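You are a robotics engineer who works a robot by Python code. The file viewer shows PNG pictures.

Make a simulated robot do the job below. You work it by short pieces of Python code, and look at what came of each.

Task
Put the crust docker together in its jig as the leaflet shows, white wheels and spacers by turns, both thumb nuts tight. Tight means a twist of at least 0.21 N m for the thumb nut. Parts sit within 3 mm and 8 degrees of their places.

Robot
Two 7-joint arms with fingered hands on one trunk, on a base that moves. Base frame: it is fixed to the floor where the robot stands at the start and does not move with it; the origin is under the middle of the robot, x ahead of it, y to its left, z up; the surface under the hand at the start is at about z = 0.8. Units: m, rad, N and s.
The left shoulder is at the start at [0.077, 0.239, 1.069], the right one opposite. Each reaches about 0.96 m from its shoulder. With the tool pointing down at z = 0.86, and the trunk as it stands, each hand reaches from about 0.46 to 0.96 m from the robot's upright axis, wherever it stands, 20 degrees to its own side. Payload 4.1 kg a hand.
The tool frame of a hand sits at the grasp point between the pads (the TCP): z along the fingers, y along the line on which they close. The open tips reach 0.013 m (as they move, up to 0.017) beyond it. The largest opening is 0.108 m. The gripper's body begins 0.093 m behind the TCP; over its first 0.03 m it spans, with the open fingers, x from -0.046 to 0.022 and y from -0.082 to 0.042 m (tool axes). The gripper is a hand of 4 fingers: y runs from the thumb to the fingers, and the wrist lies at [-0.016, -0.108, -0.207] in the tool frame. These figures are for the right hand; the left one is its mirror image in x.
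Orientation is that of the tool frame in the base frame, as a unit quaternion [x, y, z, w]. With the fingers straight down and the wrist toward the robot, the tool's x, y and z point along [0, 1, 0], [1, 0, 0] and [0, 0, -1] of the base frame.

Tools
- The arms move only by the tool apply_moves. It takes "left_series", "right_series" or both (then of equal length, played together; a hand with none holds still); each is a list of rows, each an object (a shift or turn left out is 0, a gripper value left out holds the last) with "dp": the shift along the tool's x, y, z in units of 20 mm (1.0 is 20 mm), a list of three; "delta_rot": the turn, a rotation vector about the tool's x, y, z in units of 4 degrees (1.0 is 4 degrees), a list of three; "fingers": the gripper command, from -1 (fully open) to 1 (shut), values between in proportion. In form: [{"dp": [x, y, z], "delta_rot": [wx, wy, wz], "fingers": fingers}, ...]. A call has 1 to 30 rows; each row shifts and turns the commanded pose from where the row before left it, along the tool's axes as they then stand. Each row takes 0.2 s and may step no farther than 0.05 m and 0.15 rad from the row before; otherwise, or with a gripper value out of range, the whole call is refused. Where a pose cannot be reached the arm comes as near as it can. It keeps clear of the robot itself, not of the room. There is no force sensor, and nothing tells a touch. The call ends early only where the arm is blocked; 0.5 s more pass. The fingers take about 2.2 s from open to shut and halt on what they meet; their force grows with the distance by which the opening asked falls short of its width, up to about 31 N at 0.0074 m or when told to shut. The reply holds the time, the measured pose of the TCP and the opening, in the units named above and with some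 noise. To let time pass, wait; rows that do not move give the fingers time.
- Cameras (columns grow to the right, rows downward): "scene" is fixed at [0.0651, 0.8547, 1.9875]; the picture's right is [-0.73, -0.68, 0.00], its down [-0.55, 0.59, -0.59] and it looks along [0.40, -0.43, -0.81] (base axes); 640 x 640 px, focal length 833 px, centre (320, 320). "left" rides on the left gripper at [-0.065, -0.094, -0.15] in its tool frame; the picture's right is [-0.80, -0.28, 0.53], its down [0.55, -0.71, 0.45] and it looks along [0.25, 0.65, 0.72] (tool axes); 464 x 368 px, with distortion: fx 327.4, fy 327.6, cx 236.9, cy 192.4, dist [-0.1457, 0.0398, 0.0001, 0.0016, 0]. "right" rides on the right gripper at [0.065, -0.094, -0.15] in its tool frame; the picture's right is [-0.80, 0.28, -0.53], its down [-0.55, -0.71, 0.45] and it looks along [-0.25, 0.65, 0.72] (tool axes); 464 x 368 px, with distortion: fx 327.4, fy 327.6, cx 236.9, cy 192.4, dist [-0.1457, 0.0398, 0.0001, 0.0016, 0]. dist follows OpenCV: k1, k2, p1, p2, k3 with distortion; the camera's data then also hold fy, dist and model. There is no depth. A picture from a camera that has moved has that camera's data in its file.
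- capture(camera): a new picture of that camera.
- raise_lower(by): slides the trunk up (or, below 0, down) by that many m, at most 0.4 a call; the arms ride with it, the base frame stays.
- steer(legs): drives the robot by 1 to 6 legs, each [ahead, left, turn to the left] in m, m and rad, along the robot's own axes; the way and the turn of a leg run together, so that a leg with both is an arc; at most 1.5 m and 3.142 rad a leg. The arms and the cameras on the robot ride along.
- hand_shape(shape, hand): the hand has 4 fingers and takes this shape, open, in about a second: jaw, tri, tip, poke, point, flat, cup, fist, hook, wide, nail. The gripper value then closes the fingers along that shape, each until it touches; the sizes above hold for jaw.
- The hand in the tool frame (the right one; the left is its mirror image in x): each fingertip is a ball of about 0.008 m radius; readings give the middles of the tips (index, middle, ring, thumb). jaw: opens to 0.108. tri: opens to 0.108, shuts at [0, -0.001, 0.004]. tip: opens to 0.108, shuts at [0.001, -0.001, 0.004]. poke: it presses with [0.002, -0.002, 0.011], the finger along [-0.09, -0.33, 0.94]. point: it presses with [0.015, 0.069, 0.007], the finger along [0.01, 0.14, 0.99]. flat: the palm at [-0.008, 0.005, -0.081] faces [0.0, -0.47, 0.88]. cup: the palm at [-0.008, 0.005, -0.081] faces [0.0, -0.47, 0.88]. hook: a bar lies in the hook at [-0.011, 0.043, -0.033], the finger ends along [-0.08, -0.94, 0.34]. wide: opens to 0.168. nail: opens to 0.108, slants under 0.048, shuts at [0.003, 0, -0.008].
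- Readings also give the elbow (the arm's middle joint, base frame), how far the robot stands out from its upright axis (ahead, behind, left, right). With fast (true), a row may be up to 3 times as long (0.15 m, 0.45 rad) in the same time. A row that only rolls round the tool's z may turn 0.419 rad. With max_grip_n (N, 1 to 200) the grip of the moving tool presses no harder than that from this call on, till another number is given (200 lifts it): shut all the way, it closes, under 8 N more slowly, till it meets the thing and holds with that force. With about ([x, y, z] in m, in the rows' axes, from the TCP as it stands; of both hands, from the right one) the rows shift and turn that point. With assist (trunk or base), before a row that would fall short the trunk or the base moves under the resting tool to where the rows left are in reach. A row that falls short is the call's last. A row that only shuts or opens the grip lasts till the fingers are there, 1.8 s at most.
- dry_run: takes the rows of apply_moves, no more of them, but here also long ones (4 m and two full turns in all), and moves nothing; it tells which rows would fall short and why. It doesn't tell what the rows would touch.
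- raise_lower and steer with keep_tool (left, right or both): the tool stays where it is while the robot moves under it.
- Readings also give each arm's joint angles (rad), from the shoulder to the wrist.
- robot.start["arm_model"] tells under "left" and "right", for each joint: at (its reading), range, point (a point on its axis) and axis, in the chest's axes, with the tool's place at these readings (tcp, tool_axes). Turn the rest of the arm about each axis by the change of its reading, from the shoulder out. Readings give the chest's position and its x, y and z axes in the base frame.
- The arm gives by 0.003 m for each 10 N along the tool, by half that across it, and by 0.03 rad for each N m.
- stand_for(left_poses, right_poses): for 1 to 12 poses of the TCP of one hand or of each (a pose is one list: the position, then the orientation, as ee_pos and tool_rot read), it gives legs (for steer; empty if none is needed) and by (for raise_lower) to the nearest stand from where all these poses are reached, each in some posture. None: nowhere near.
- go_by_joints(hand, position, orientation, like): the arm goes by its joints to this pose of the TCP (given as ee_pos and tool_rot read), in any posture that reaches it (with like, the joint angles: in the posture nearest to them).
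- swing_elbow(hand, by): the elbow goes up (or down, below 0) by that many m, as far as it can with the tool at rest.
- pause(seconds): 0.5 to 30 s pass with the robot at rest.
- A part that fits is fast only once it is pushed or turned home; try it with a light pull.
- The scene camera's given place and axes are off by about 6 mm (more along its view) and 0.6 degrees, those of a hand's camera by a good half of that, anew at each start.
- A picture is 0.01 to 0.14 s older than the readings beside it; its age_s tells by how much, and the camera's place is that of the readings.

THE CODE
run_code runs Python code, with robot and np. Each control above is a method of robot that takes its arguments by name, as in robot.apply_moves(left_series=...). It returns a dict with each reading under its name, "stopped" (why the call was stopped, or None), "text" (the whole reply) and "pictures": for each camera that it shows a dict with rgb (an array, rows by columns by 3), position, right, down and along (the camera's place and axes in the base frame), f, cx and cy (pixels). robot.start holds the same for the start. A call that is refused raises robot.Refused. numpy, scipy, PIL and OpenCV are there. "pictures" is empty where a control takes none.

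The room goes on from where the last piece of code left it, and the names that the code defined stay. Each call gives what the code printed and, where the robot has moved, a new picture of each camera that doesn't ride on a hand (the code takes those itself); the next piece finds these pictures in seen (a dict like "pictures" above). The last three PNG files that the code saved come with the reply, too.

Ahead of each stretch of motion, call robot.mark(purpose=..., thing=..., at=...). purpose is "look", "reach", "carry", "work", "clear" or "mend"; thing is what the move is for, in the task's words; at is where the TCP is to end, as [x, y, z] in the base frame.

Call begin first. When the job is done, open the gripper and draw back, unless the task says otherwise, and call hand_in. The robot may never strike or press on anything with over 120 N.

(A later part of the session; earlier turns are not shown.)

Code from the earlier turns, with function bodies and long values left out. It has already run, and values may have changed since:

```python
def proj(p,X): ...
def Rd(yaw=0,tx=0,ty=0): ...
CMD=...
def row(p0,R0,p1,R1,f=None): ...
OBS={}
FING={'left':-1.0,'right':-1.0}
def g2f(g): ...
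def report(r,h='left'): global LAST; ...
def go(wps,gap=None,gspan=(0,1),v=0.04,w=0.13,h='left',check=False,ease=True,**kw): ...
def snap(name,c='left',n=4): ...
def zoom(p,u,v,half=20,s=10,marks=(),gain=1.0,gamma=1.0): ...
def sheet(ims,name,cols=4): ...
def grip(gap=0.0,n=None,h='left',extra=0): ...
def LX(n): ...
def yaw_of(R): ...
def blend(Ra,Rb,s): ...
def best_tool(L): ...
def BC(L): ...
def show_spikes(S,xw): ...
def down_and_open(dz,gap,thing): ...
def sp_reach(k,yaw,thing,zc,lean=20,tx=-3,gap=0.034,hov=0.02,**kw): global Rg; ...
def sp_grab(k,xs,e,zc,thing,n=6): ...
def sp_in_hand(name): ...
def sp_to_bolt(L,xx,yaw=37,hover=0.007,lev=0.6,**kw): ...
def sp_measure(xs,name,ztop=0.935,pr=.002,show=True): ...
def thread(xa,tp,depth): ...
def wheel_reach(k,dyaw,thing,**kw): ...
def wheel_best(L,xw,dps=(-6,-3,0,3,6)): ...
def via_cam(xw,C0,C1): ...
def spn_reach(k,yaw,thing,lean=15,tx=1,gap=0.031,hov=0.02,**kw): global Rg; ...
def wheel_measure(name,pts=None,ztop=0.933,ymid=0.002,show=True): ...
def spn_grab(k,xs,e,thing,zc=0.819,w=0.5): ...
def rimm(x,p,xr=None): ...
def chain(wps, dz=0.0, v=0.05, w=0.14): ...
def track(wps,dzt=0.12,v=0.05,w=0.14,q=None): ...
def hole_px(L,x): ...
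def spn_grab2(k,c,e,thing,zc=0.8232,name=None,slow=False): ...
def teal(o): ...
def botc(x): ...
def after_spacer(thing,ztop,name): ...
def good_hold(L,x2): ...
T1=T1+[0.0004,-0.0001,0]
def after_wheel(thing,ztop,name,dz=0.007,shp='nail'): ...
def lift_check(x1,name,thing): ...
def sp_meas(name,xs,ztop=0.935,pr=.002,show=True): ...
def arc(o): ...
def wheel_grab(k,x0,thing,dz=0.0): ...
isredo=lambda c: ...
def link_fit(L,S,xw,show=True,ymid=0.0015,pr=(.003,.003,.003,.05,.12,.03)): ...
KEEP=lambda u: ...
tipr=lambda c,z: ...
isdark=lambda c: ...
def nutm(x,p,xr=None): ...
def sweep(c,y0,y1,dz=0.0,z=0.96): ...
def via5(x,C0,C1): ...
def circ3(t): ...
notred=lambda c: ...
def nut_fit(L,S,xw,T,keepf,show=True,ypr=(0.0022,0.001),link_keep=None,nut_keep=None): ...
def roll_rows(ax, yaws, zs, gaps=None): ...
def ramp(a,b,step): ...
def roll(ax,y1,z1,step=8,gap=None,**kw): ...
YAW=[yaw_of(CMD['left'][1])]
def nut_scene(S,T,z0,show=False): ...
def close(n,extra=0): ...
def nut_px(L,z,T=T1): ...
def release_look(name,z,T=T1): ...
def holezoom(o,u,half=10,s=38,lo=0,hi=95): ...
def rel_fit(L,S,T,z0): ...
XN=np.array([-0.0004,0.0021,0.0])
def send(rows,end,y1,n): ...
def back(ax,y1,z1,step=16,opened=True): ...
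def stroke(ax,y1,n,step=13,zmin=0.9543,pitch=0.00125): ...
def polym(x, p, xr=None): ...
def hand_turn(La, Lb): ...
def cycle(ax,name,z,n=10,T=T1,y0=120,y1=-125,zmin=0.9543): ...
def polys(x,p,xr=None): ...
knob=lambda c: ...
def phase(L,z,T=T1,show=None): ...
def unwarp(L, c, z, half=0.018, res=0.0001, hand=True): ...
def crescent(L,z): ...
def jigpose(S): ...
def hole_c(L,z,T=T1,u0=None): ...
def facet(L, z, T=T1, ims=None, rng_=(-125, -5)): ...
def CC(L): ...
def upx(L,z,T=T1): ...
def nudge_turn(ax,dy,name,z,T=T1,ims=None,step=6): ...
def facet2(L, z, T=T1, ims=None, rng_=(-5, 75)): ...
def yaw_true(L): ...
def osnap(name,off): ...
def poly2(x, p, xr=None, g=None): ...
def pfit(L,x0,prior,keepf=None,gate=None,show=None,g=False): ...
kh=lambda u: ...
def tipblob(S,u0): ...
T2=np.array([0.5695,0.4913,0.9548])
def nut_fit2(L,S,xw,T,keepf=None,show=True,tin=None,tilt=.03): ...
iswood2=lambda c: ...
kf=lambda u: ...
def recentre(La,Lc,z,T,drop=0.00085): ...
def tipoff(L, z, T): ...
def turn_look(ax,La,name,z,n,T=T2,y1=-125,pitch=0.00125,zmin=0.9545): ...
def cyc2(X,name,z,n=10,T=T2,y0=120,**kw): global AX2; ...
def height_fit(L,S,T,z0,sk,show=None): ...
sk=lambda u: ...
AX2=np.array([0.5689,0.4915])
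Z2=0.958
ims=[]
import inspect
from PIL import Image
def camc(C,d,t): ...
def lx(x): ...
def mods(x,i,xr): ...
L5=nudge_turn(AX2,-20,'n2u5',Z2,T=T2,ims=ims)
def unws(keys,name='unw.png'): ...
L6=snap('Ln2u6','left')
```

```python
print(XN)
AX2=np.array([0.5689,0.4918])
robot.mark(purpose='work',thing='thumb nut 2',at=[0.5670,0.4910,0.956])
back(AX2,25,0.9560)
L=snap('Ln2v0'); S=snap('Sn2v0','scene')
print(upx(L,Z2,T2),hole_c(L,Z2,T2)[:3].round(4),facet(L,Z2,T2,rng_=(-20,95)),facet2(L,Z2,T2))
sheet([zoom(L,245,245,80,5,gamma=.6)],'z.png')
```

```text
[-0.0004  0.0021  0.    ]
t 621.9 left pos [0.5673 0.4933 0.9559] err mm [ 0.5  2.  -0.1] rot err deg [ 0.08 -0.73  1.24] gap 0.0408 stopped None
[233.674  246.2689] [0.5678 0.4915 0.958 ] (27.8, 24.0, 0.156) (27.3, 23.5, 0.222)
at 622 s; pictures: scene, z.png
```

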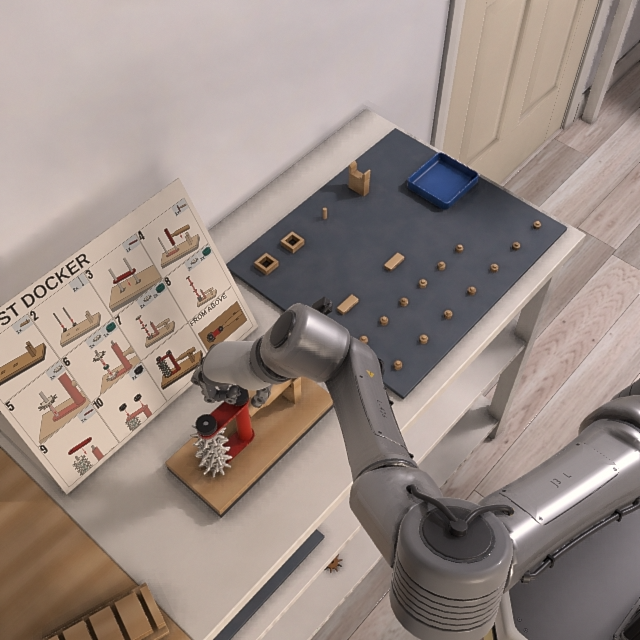

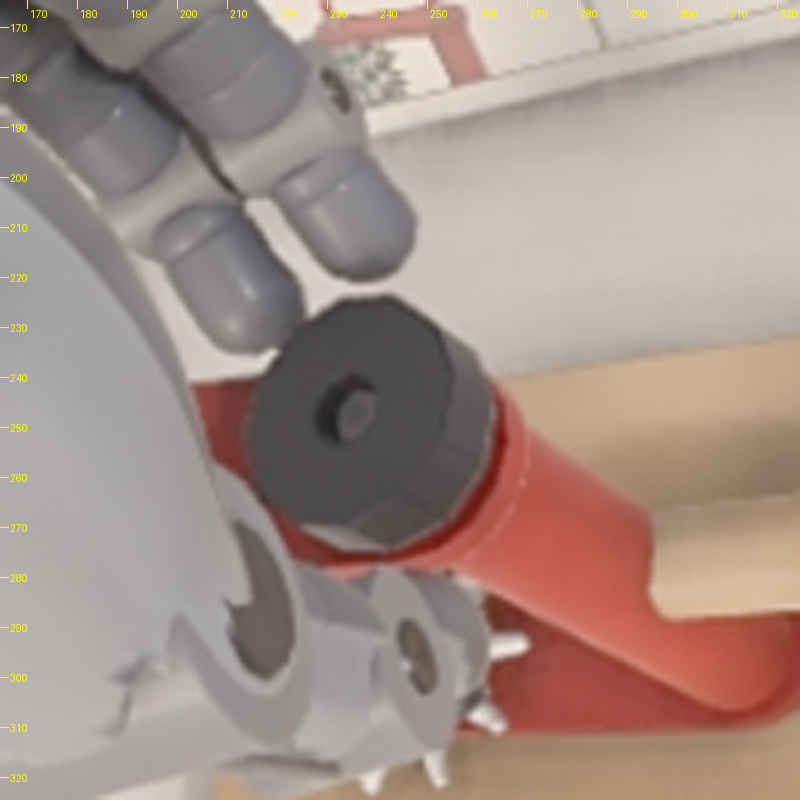

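```python
close(30)
L=snap('Ln2v1'); print(upx(L,Z2,T2),facet(L,Z2,T2,rng_=(-20,95)),facet2(L,Z2,T2))
px=upx(L,Z2,T2)
if abs(px[0]-232.5)<3.5:
    L=nudge_turn(AX2,-15,'n2v2',Z2,T=T2,ims=ims)
    unws(['Ln2v0','Ln2v1','Ln2v2'])
sheet([zoom(OBS[k],245,245,80,4,gamma=.6) for k in ('Ln2v1','Ln2v2') if k in OBS],'z.png')
```

```text
t 623.2 left pos [0.5677 0.4924 0.9556] err mm [ 0.9  1.1 -0.4] rot err deg [ 0.24 -0.69  0.73] gap 0.0191 stopped None
   [[-0.0101, 0.0163, 0.0051], [0.0099, 0.0174, 0.0039], [0.0265, -0.0071, -0.0653], [0.0004, -0.0194, 0.0035]]
[232.4725 247.117 ] (28.7, 24.5, 0.17) (1.2, 27.0, 0.213)
t 625.4 left pos [0.5669 0.4917 0.956 ] err mm [ 0.1 -0.1  0. ] rot err deg [ 0.19 -0.31  1.45] gap 0.0183 stopped None
   [[-0.0101, 0.0163, 0.0051], [0.0088, 0.0172, 0.0041], [0.0271, -0.004, -0.0716], [0.0004, -0.0194, 0.0035]]
  yaw 10 [232.6 246.9] (6.1, 17.5, 0.17) (1.6, 13.0, 0.213)
  jig corner shift px [-0.14 -0.03]
at 625 s; pictures: scene, unw.png, z.png
```

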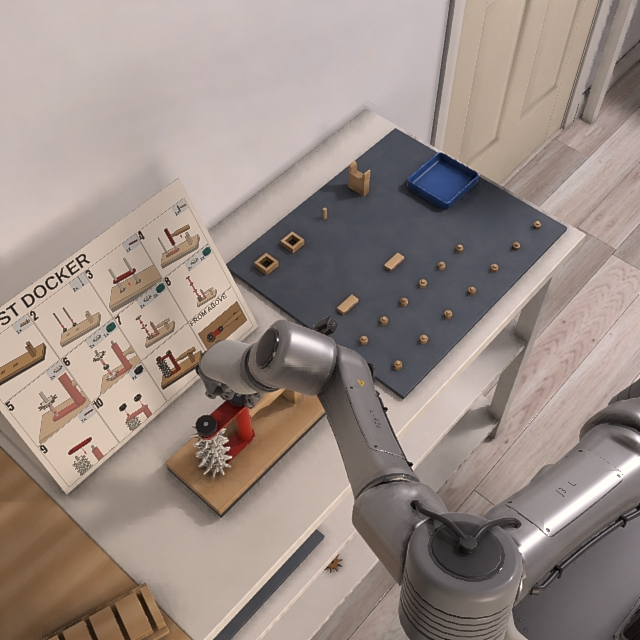

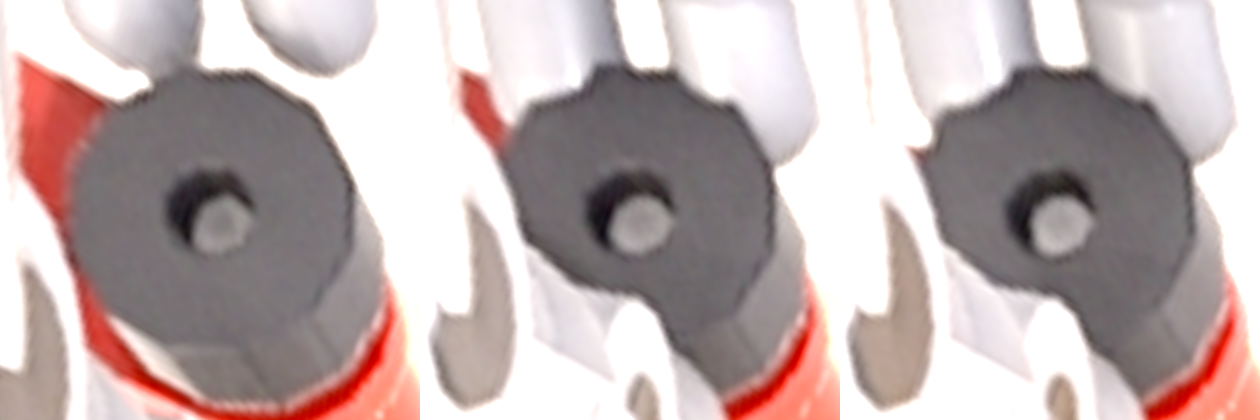

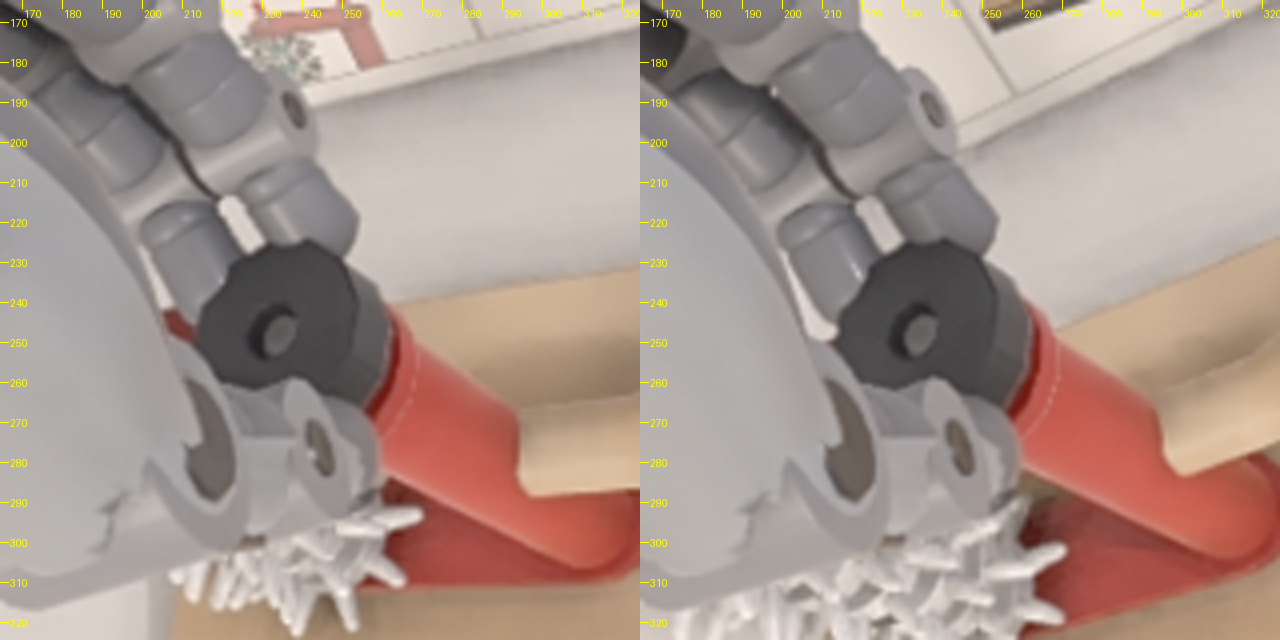

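```python
L=nudge_turn(AX2,-15,'n2v3',Z2,T=T2,ims=ims)
unws(['Ln2v1','Ln2v2','Ln2v3'])
sheet([zoom(OBS[k],245,245,80,4,gamma=.6) for k in ('Ln2v2','Ln2v3') if k in OBS],'z.png')
```

```text
t 626.7 left pos [0.5665 0.492  0.9562] err mm [-0.3 -0.4  0.2] rot err deg [ 0.31 -0.34  1.27] gap 0.0183 stopped None
   [[-0.0101, 0.0163, 0.0051], [0.0088, 0.0172, 0.0041], [0.0271, -0.004, -0.0716], [0.0004, -0.0194, 0.0035]]
  yaw -5 [232.7 247. ] (29.2, 25.5, 0.203) (7.2, 3.5, 0.209)
  jig corner shift px [-0.06 -0.02]
at 629 s; pictures: scene, unw.png, z.png
```

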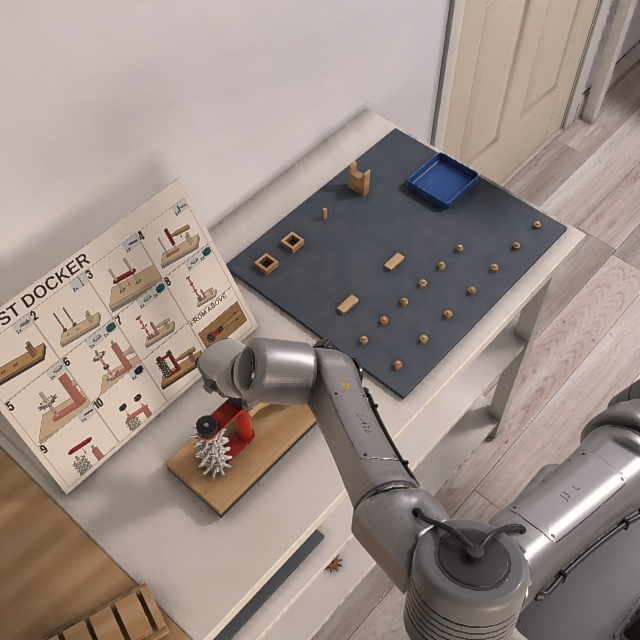

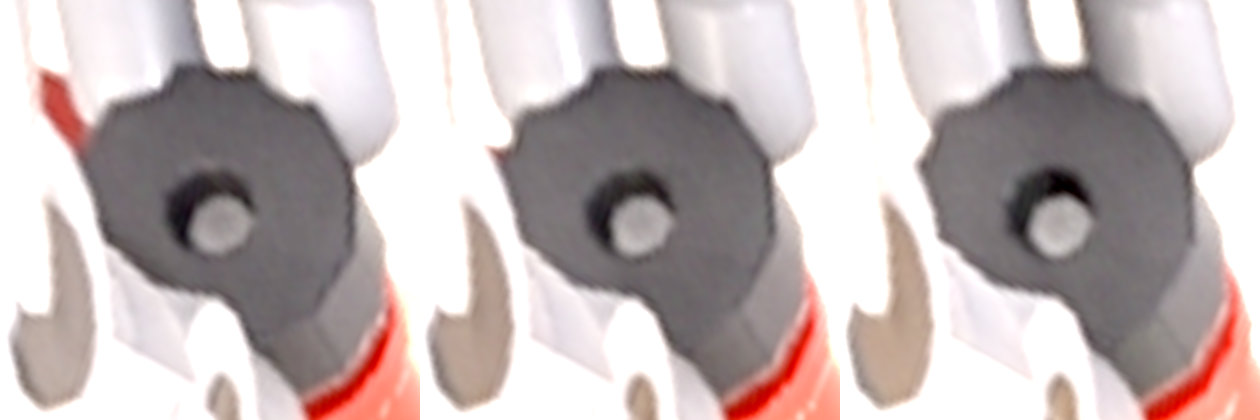

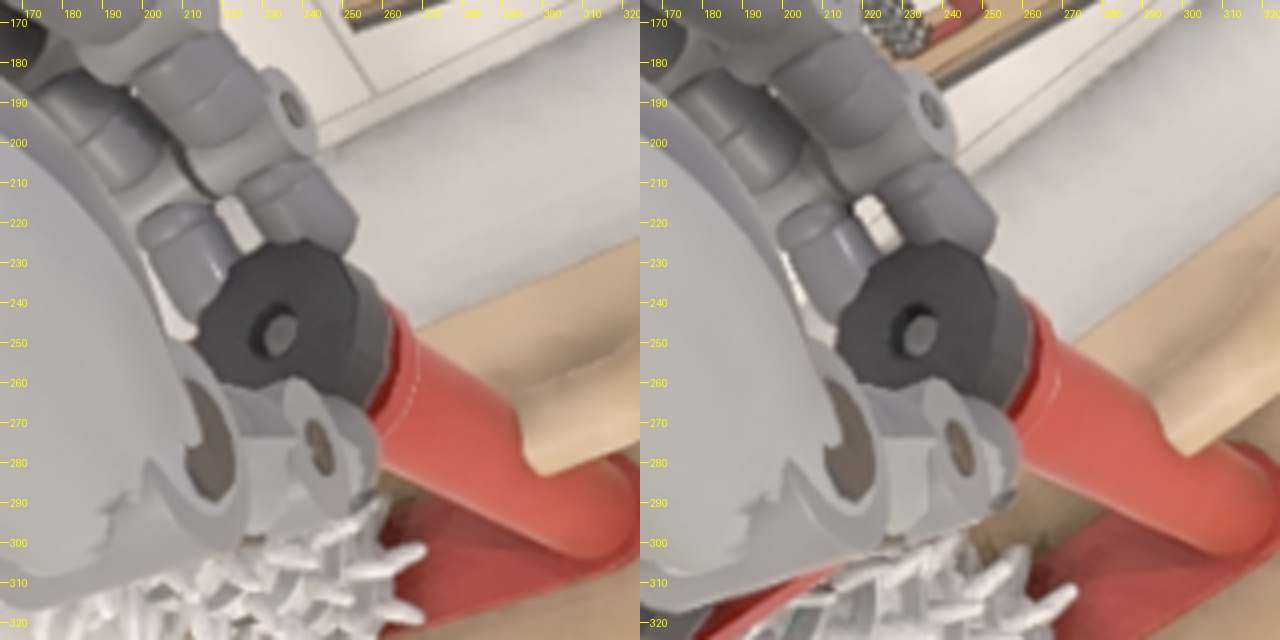

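```python
L=nudge_turn(AX2,-20,'n2v4',Z2,T=T2,ims=ims)
unws(['Ln2v1','Ln2v2','Ln2v3','Ln2v4'])
sheet([zoom(OBS[k],255,275,90,4,gamma=.6) for k in ('Ln2v3','Ln2v4') if k in OBS],'z.png')
```

```text
t 630.3 left pos [0.566  0.4937 0.9573] err mm [-1.2  0.6  1.3] rot err deg [ 0.05 -0.51  1.33] gap 0.0174 stopped None
   [[-0.0098, 0.0187, 0.0054], [0.0106, 0.0127, 0.0034], [0.0271, -0.004, -0.0716], [0.0011, -0.0181, 0.0027]]
  yaw -25 [238.5 243.9] (21.1, 27.5, 0.197) (0.1, 6.5, 0.21)
  jig corner shift px [-0.13  0.01]
at 632 s; pictures: scene, unw.png, z.png
```

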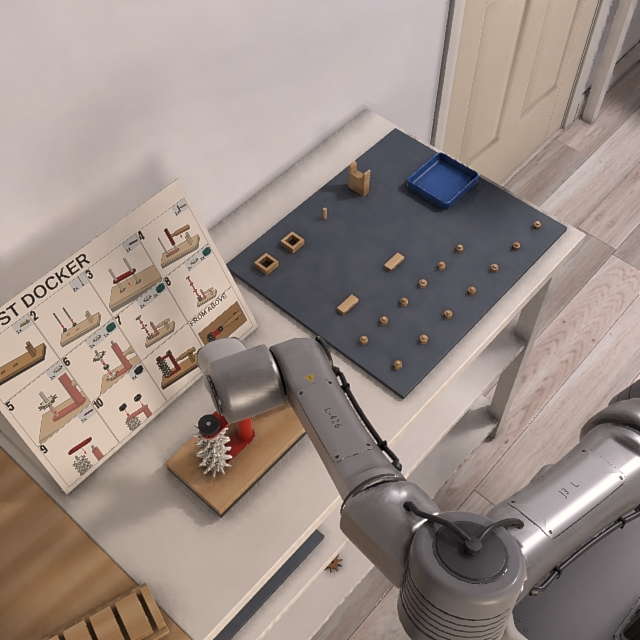

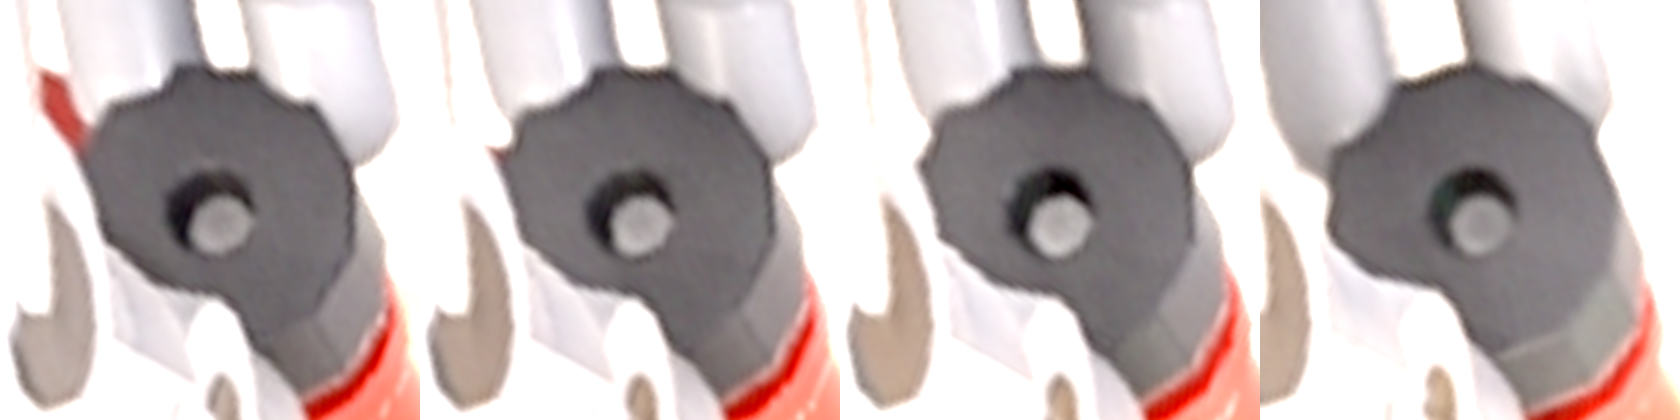

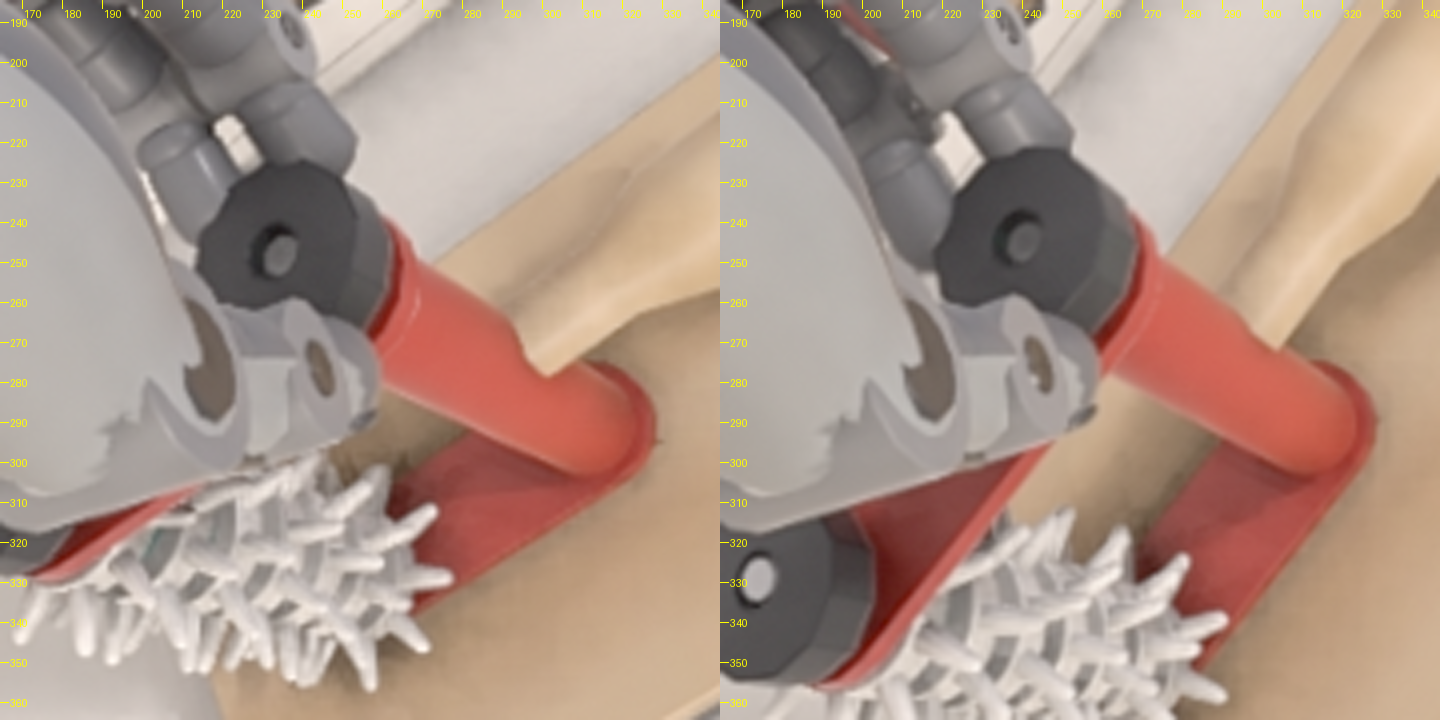

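```python
grip(0.039,n=30)
L=snap('Ln2v5'); S=snap('Sn2v5','scene')
for a,b in (('Ln2v0','Ln2v1'),('Ln2v4','Ln2v5')):
    r=hand_turn(OBS[a],OBS[b]); print(a,b,np.degrees(r[0][:3]).round(2),(r[0][3:]*1e3).round(2),r[1:], round(yaw_of(best_tool(OBS[b])[1])-yaw_of(best_tool(OBS[a])[1]),2))
print(upx(L,Z2,T2),hole_c(L,Z2,T2)[:3].round(4),facet(L,Z2,T2,rng_=(-20,95)),facet2(L,Z2,T2),crescent(L,0.957))
unws(['Ln2v0','Ln2v3','Ln2v4','Ln2v5'])
sheet([zoom(OBS[k],255,275,90,4,gamma=.6) for k in ('Ln2v4','Ln2v5') if k in OBS],'z.png')
```

```text
t 636.5 left pos [0.5664 0.4934 0.957 ] err mm [-0.8  0.3  1. ] rot err deg [ 0.15 -0.45  0.92] gap 0.0382 stopped None
  tips [[-0.0086, 0.0272, 0.0044], [0.0096, 0.0278, 0.0044], [0.0278, -0.0069, -0.06], [0.0022, -0.0277, 0.0031]]
Ln2v0 Ln2v1 [ 0.14  0.17 -0.31] [ 0.41 -0.46 -0.15] (146, 0.04207938227341401) -0.38
Ln2v4 Ln2v5 [-0.03  0.   -0.46] [-0.22  0.03 -0.91] (82, 0.09585092643783355) -0.45
[233.7288 244.0926] [0.5683 0.4913 0.958 ] (24.6, 0.5, 0.168) (5.1, 11.0, 0.214) (np.float64(3.95), array([233.7, 243.9]))
at 636 s; pictures: scene, unw.png, z.png
```

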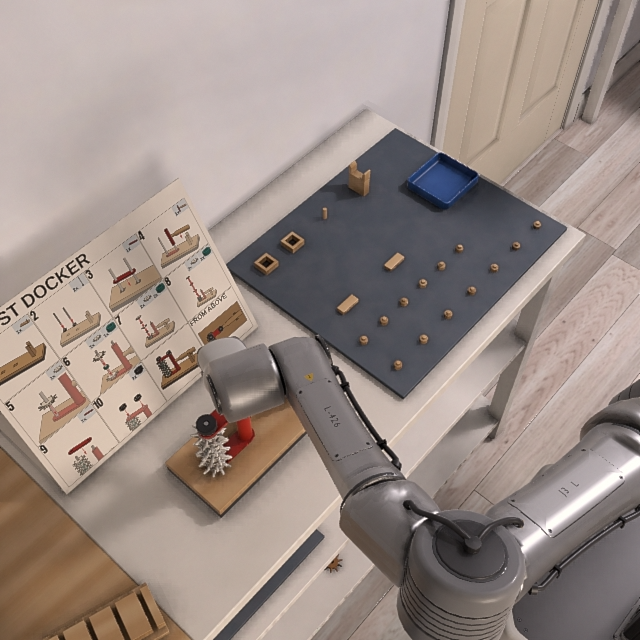

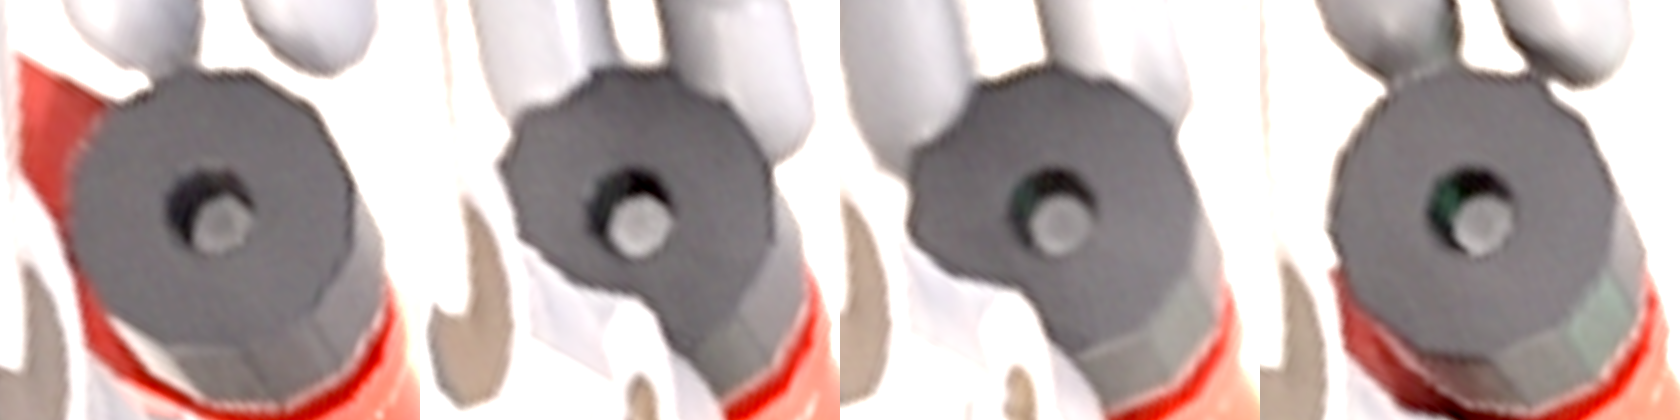

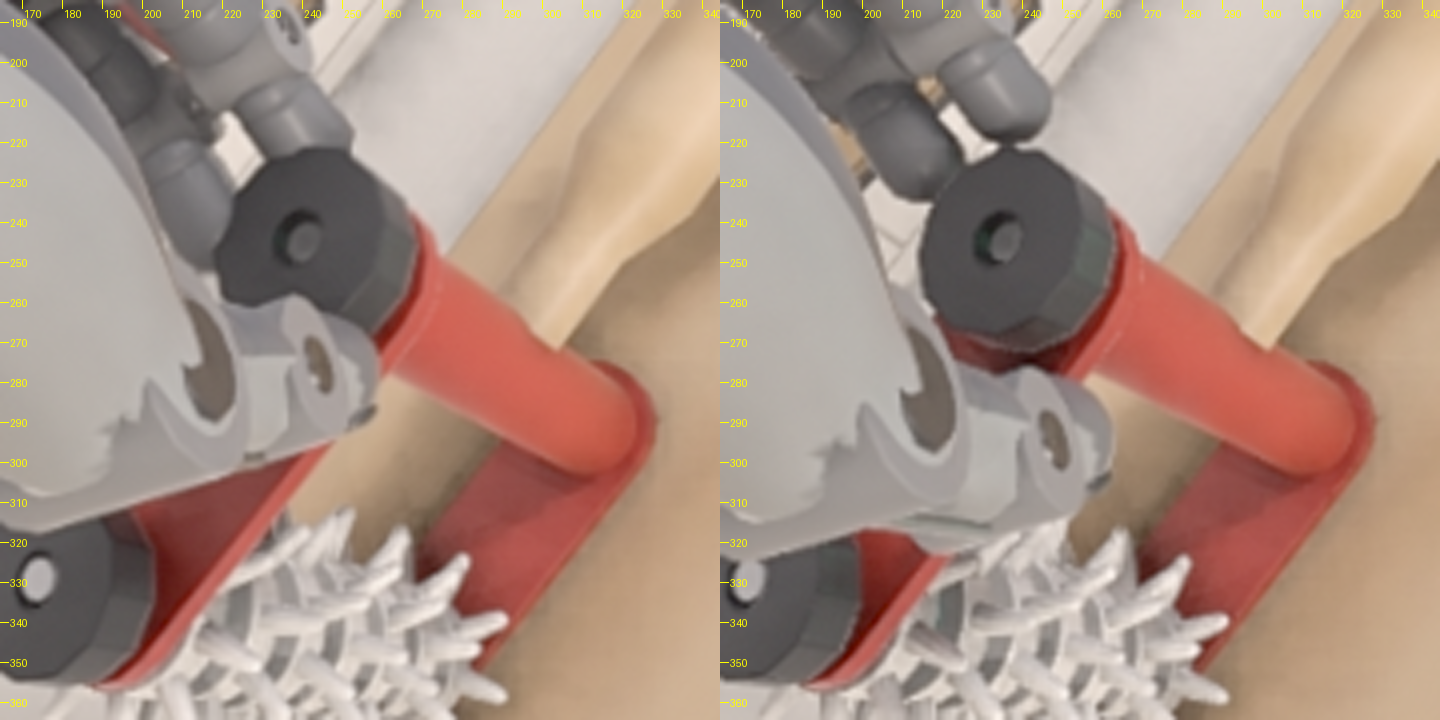

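```python
R=CMD['left'][1]; d=R@np.array([-0.002,0.0012,0]); AX2b=AX2+d[:2]
p0=CMD['left'][0]; p1=p0+[d[0],d[1],-0.0008]
robot.mark(purpose='work',thing='thumb nut 2',at=[float(v) for v in p1])
r=robot.apply_moves(left_series=[row(p0,R,p1,R,None),{'fingers':g2f(0.010)}],max_grip_n=31); CMD['left']=[p1,R]; FING['left']=g2f(0.010); report(r); print(r['left_fingertips'])
L=snap('Ln2w1'); px=upx(L,Z2,T2); print(px,facet(L,Z2,T2,rng_=(-20,95)),facet2(L,Z2,T2))
if abs(px[0]-231)<4:
    L=nudge_turn(AX2b,-14,'n2w2',Z2,T=T2,ims=ims)
    unws(['Ln2v5','Ln2w1','Ln2w2'])
sheet([zoom(OBS[k],255,275,90,4,gamma=.6) for k in ('Ln2w1','Ln2w2') if k in OBS],'z.png')
```

```text
t 638.6 left pos [0.5674 0.4923 0.9547] err mm [-0.   1.6 -0.5] rot err deg [-0.01 -0.41  0.76] gap 0.018 stopped None
[[-0.0089, 0.018, 0.005], [0.01, 0.0184, 0.0046], [0.0267, -0.0046, -0.0711], [0.0005, -0.018, 0.0032]]
[231.2516 245.6682] (23.2, 29.0, 0.215) (6.2, 12.0, 0.167)
t 643.5 left pos [0.5679 0.4925 0.955 ] err mm [ 0.1  1.4 -0.2] rot err deg [ 0.04 -0.62  1.82] gap 0.0174 stopped None
   [[-0.0115, 0.0168, 0.0038], [0.0073, 0.0185, 0.0042], [0.0263, -0.0048, -0.0707], [0.0005, -0.018, 0.0032]]
  yaw -39 [233.  245.5] (5.2, 28.0, 0.219) (4.7, 27.5, 0.219)
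  jig corner shift px [-0.15  0.  ]
at 644 s; pictures: scene, unw.png, z.png
```

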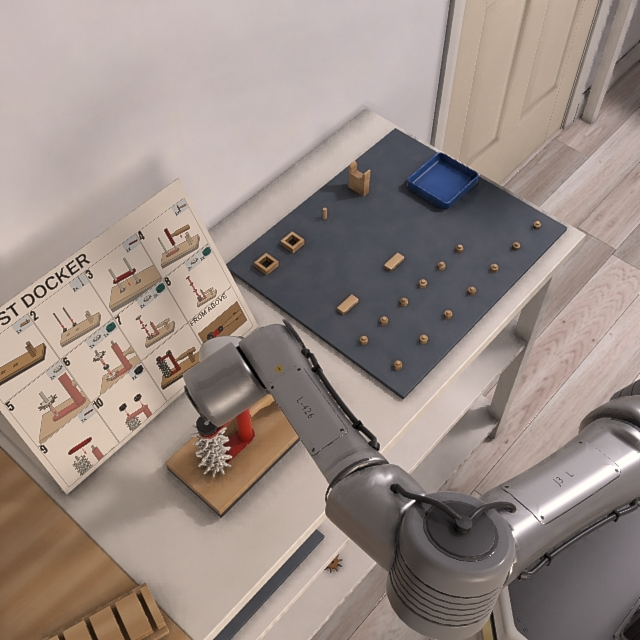

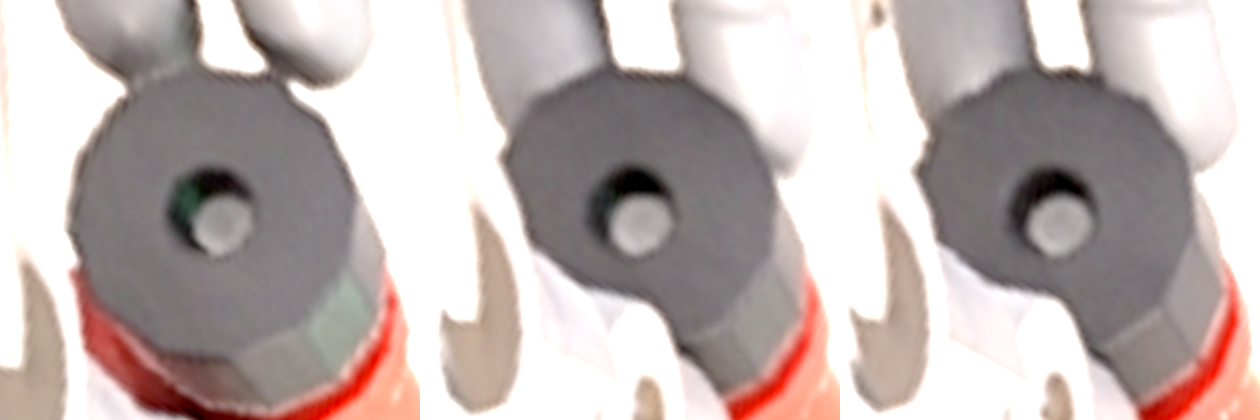

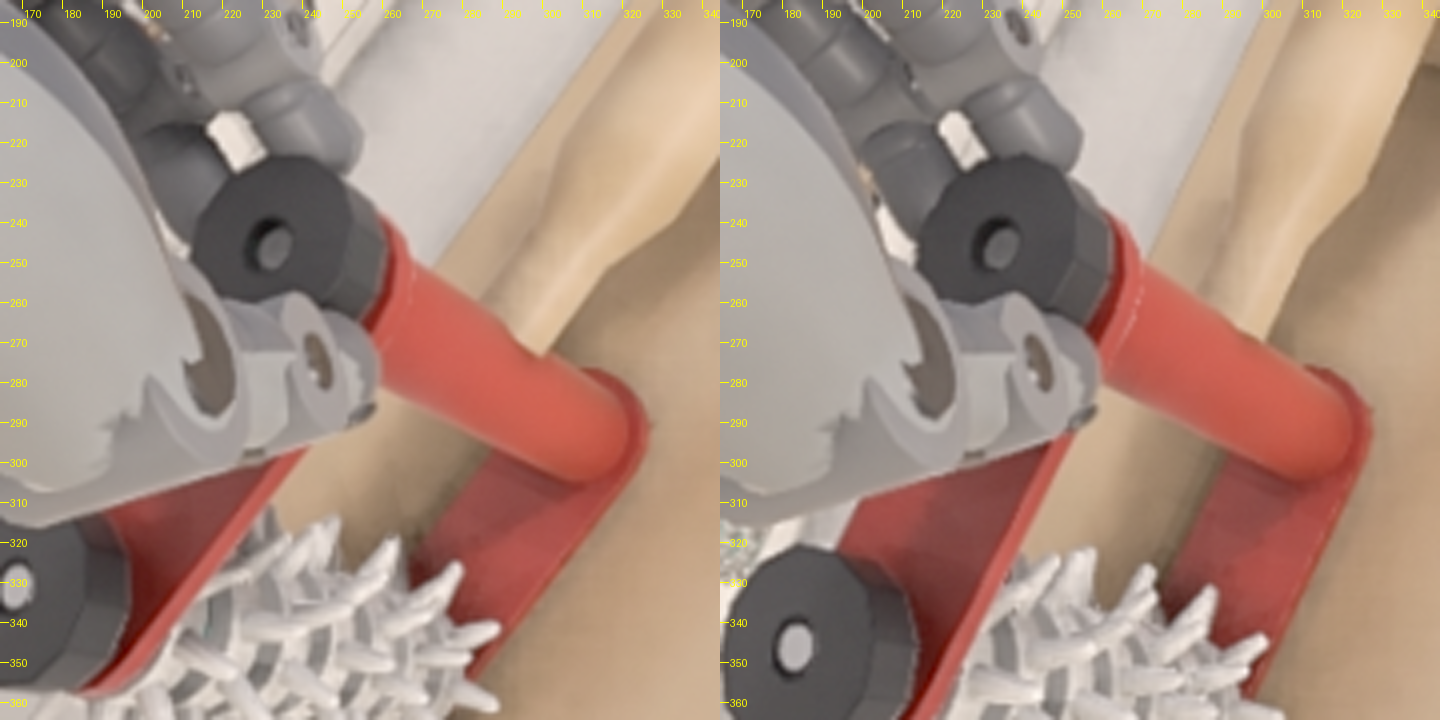

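```python
robot.mark(purpose='clear',thing='thumb nut 2',at=[0.568,0.492,0.977])
grip(0.041,n=31)
L=snap('Ln2w3')
r=hand_turn(OBS['Ln2w2'],L); print(np.degrees(r[0][:3]).round(2),(r[0][3:]*1e3).round(2),r[1:], round(yaw_of(best_tool(L)[1])-yaw_of(best_tool(OBS['Ln2w2'])[1]),2))
print(upx(L,Z2,T2),hole_c(L,Z2,T2)[:3].round(4),facet(L,Z2,T2,rng_=(-20,95)),facet2(L,Z2,T2))
# nut 1 as seen from here
C=BC(L); print(proj(C,[0.5681,0.5569,0.9554]))
sheet([zoom(L,215,300,68,6,gamma=.6,marks=[proj(C,[0.5681,0.5569,0.9554]),proj(C,[0.5688,0.4925,0.9575])])],'z.png')
```

```text
t 645.1 left pos [0.5675 0.4922 0.9572] err mm [-0.3  1.1  2. ] rot err deg [ 0.14 -0.57  0.85] gap 0.0411 stopped None
  tips [[-0.0096, 0.0288, 0.0039], [0.01, 0.0289, 0.0035], [0.0272, -0.0064, -0.0603], [0.0022, -0.029, 0.0036]]
[ 0.11  0.04 -0.92] [-0.83 -0.7   1.02] (79, 0.11177614573307437) -0.97
[231.4375 246.9092] [0.5686 0.4914 0.958 ] (5.2, 27.0, 0.208) (8.2, 0.0, 0.21)
[183.1977 349.1658]
at 645 s; pictures: scene, z.png
```

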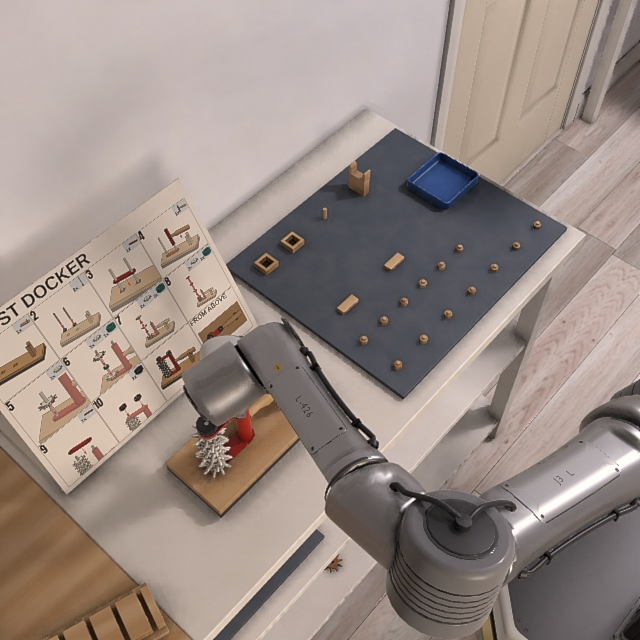

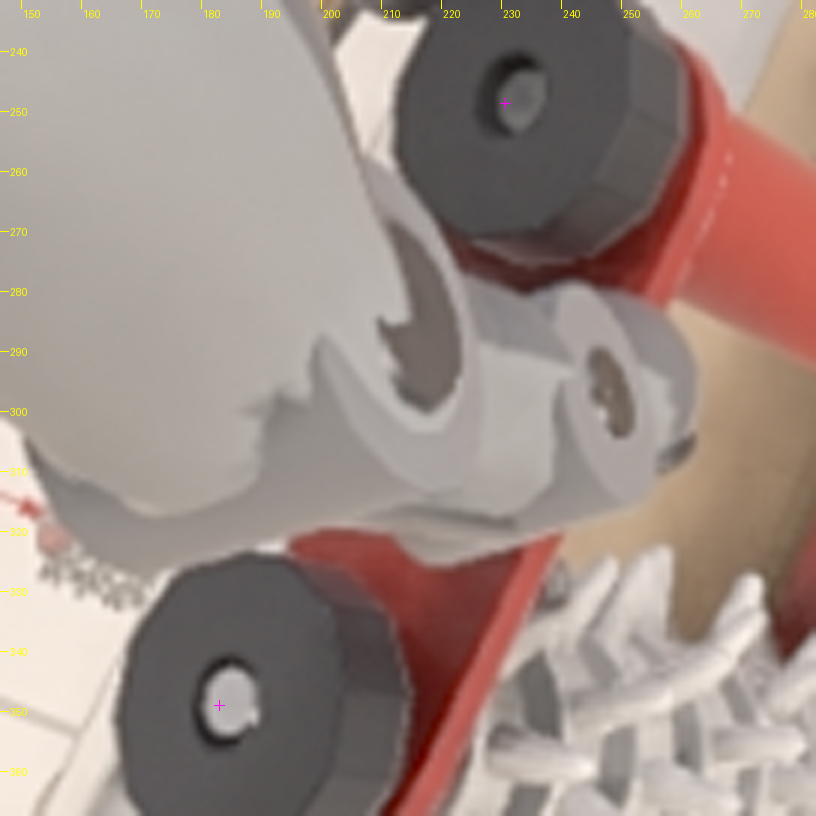

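```python
AX1=AX2b+np.array([-0.0006,0.0649]); Z1=0.9556
R1=Rd(-30); p1=np.r_[AX1,0.9535]-R1@XN; p0,R0=CMD['left']
robot.mark(purpose='reach',thing='thumb nut 1',at=[float(v) for v in p1])
wps=[(p0+[0,0,0.014],R0),(p0+[0,0.004,0.024],R0),((p0+p1)/2+[0,0,0.030],blend(R0,R1,0.6)),(p1+[0,-0.003,0.026],R1),(p1+[0,0,0.016],R1),(p1,R1)]
go(wps,v=0.012,check=True); YAW[0]=-30
L=snap('Ln1v0'); print(upx(L,Z1,T1),hole_c(L,Z1,T1)[:3].round(4),facet(L,Z1,T1,rng_=(-20,95)),facet2(L,Z1,T1),crescent(L,Z1))
sheet([zoom(L,255,255,80,5,gamma=.6)],'z.png')
```

```text
t 647.8 left pos [0.5647 0.5567 0.9555] err mm [-2.2  0.9  2. ] rot err deg [-0.24 -0.27  0.67] gap 0.0411 stopped None
[230.7606 245.7839] [0.5678 0.5564 0.9556] (22.8, 23.5, 0.229) (20.8, 21.5, 0.143) (np.float64(2.25), array([230.8, 245.8]))
at 648 s; pictures: scene, z.png
```

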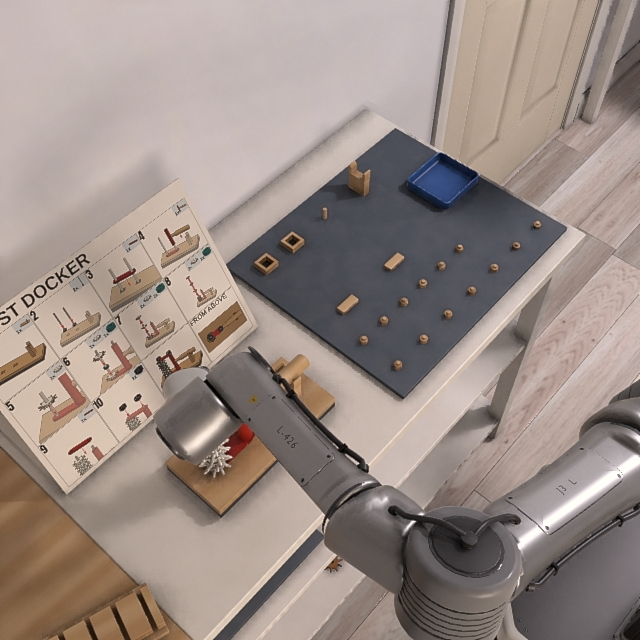

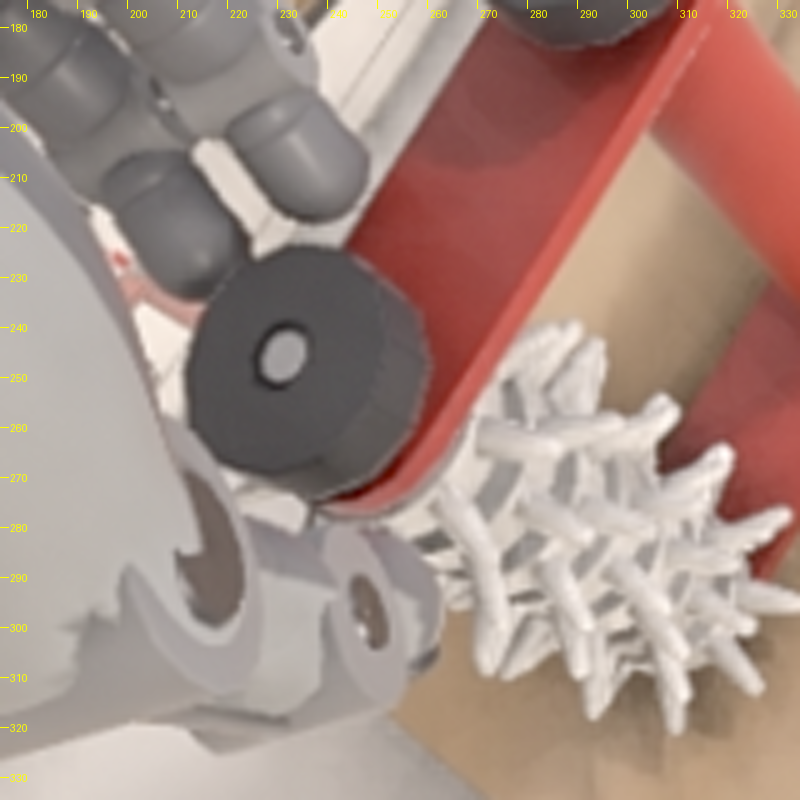

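```python
R=CMD['left'][1]; d=R@np.array([0.0003,0.0016,0]); AX1b=AX1+d[:2]
p0=CMD['left'][0]; p1=p0+[d[0],d[1],-0.0004]
robot.mark(purpose='work',thing='thumb nut 1',at=[float(v) for v in p1])
r=robot.apply_moves(left_series=[row(p0,R,p1,R,None),{'fingers':g2f(0.010)}],max_grip_n=31); CMD['left']=[p1,R]; FING['left']=g2f(0.010); report(r); print(r['left_fingertips'])
L=snap('Ln1v1'); px=upx(L,Z1,T1); print(px,facet(L,Z1,T1,rng_=(-20,95)),facet2(L,Z1,T1))
def unws1(keys,name='unw.png'):
    o=[]
    for k in keys:
        L=OBS[k]; c=hole_c(L,Z1,T1); u=unwarp(L,c,Z1,half=0.021,hand=True); u=255*(np.clip(u,0,255)/255)**0.5
        u=np.clip((u-40)*2.2,0,255); o.append(Image.fromarray(u.astype(np.uint8)))
    sheet(o,name)
if abs(px[0]-231.5)<4:
    L=nudge_turn(AX1b,-14,'n1v2',Z1,T=T1,ims=ims)
    unws1(['Ln1v0','Ln1v1','Ln1v2'])
sheet([zoom(OBS[k],255,255,90,4,gamma=.6) for k in ('Ln1v1','Ln1v2') if k in OBS],'z.png')
```

```text
t 649.3 left pos [0.5665 0.5563 0.954 ] err mm [-2.   1.1  0.9] rot err deg [-0.08 -0.31  0.67] gap 0.0214 stopped None
[[-0.0098, 0.0169, 0.0041], [0.0096, 0.0178, 0.0039], [0.0272, -0.0068, -0.0652], [0.0009, -0.0199, 0.0038]]
[231.7253 248.21  ] (22.4, 23.0, 0.229) (18.9, 19.5, 0.157)
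t 650.6 left pos [0.5664 0.5573 0.954 ] err mm [-2.4  1.7  0.9] rot err deg [-0.18 -0.45  1.44] gap 0.0161 stopped None
   [[-0.0096, 0.0144, 0.0036], [0.0095, 0.0141, 0.0022], [0.0281, -0.0045, -0.0706], [-0.0003, -0.016, 0.0016]]
  yaw -44 [232.3 246.4] (2.5, 20.0, 0.201) (3.5, 21.0, 0.129)
  jig corner shift px [-0.08 -0.07]
at 651 s; pictures: scene, unw.png, z.png
```

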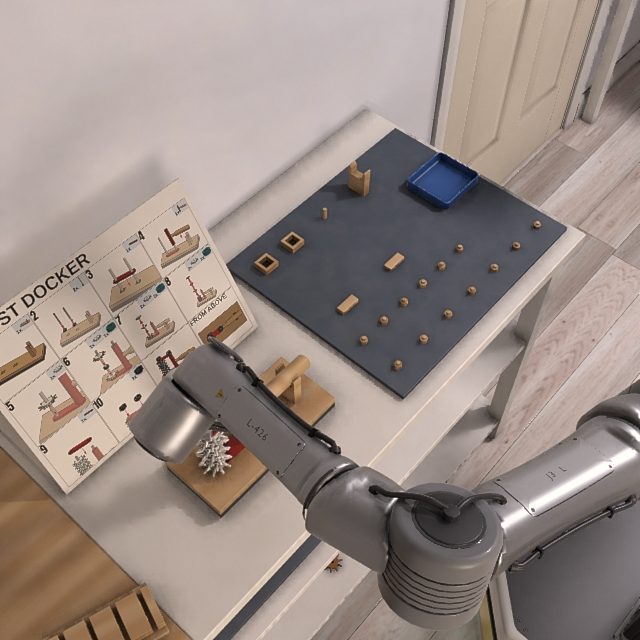

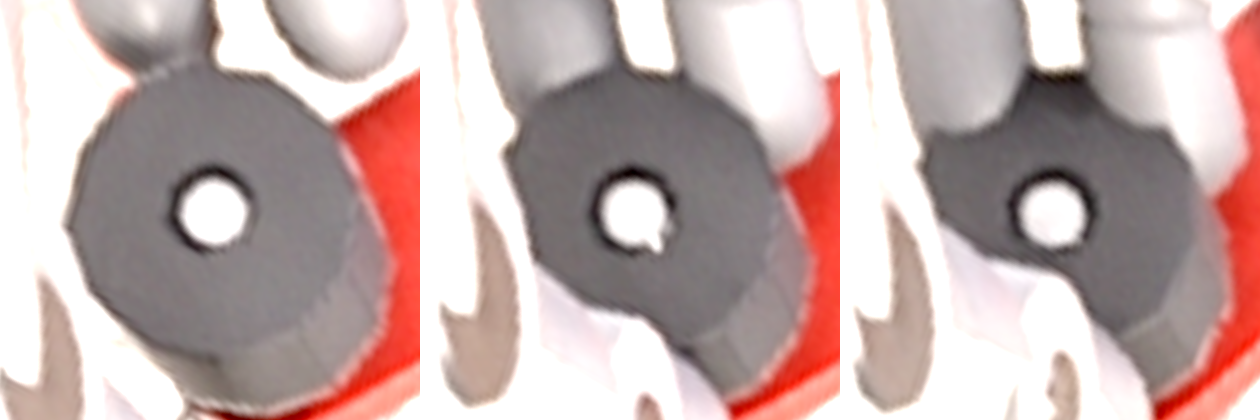

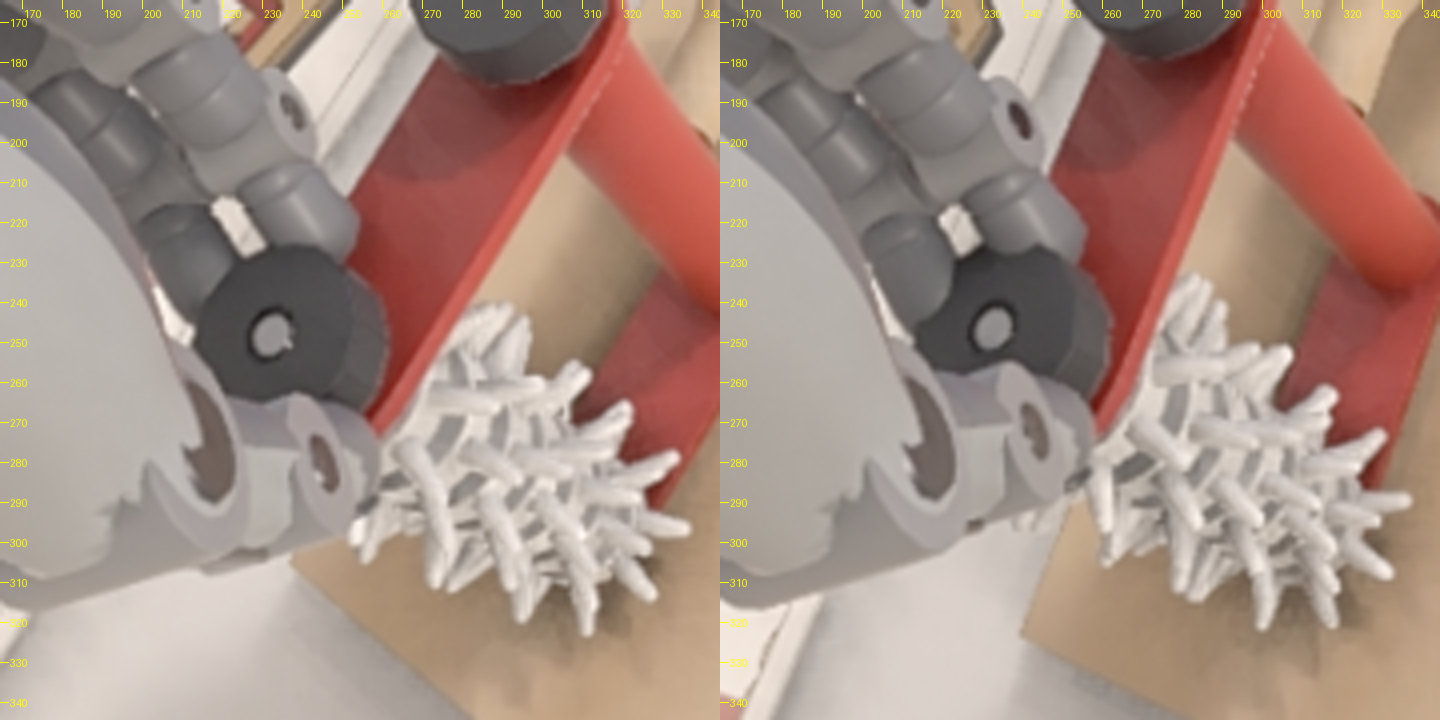

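```python
pend=np.array([0.50,0.42,1.10])
robot.mark(purpose='clear',thing='thumb nut 1',at=[float(v) for v in pend])
grip(0.044,n=31)
L=snap('Ln1v3')
r=hand_turn(OBS['Ln1v2'],L); print(np.degrees(r[0][:3]).round(2),(r[0][3:]*1e3).round(2),r[1:], round(yaw_of(best_tool(L)[1])-yaw_of(best_tool(OBS['Ln1v2'])[1]),2))
print(upx(L,Z1,T1),hole_c(L,Z1,T1)[:3].round(4),facet(L,Z1,T1,rng_=(-20,95)),facet2(L,Z1,T1),crescent(L,Z1))
sheet([zoom(L,275,255,95,5,gamma=.7)],'z.png')
```

```text
t 652.2 left pos [0.5665 0.5574 0.9541] err mm [-2.3  1.8  1. ] rot err deg [-0.17 -0.19  0.77] gap 0.045 stopped None
  tips [[-0.0091, 0.0287, 0.0039], [0.009, 0.0303, 0.0036], [0.0268, -0.0077, -0.0595], [0.0032, -0.0319, 0.0027]]
[ 0.2   0.14 -0.71] [ 0.06 -0.48  1.16] (133, 0.1456229156798372) -0.67
[232.1309 247.7404] [0.5676 0.5565 0.9556] (4.7, 21.5, 0.194) (7.2, 24.0, 0.145) (np.float64(2.25), array([232.1, 247.7]))
at 652 s; pictures: scene, z.png
```

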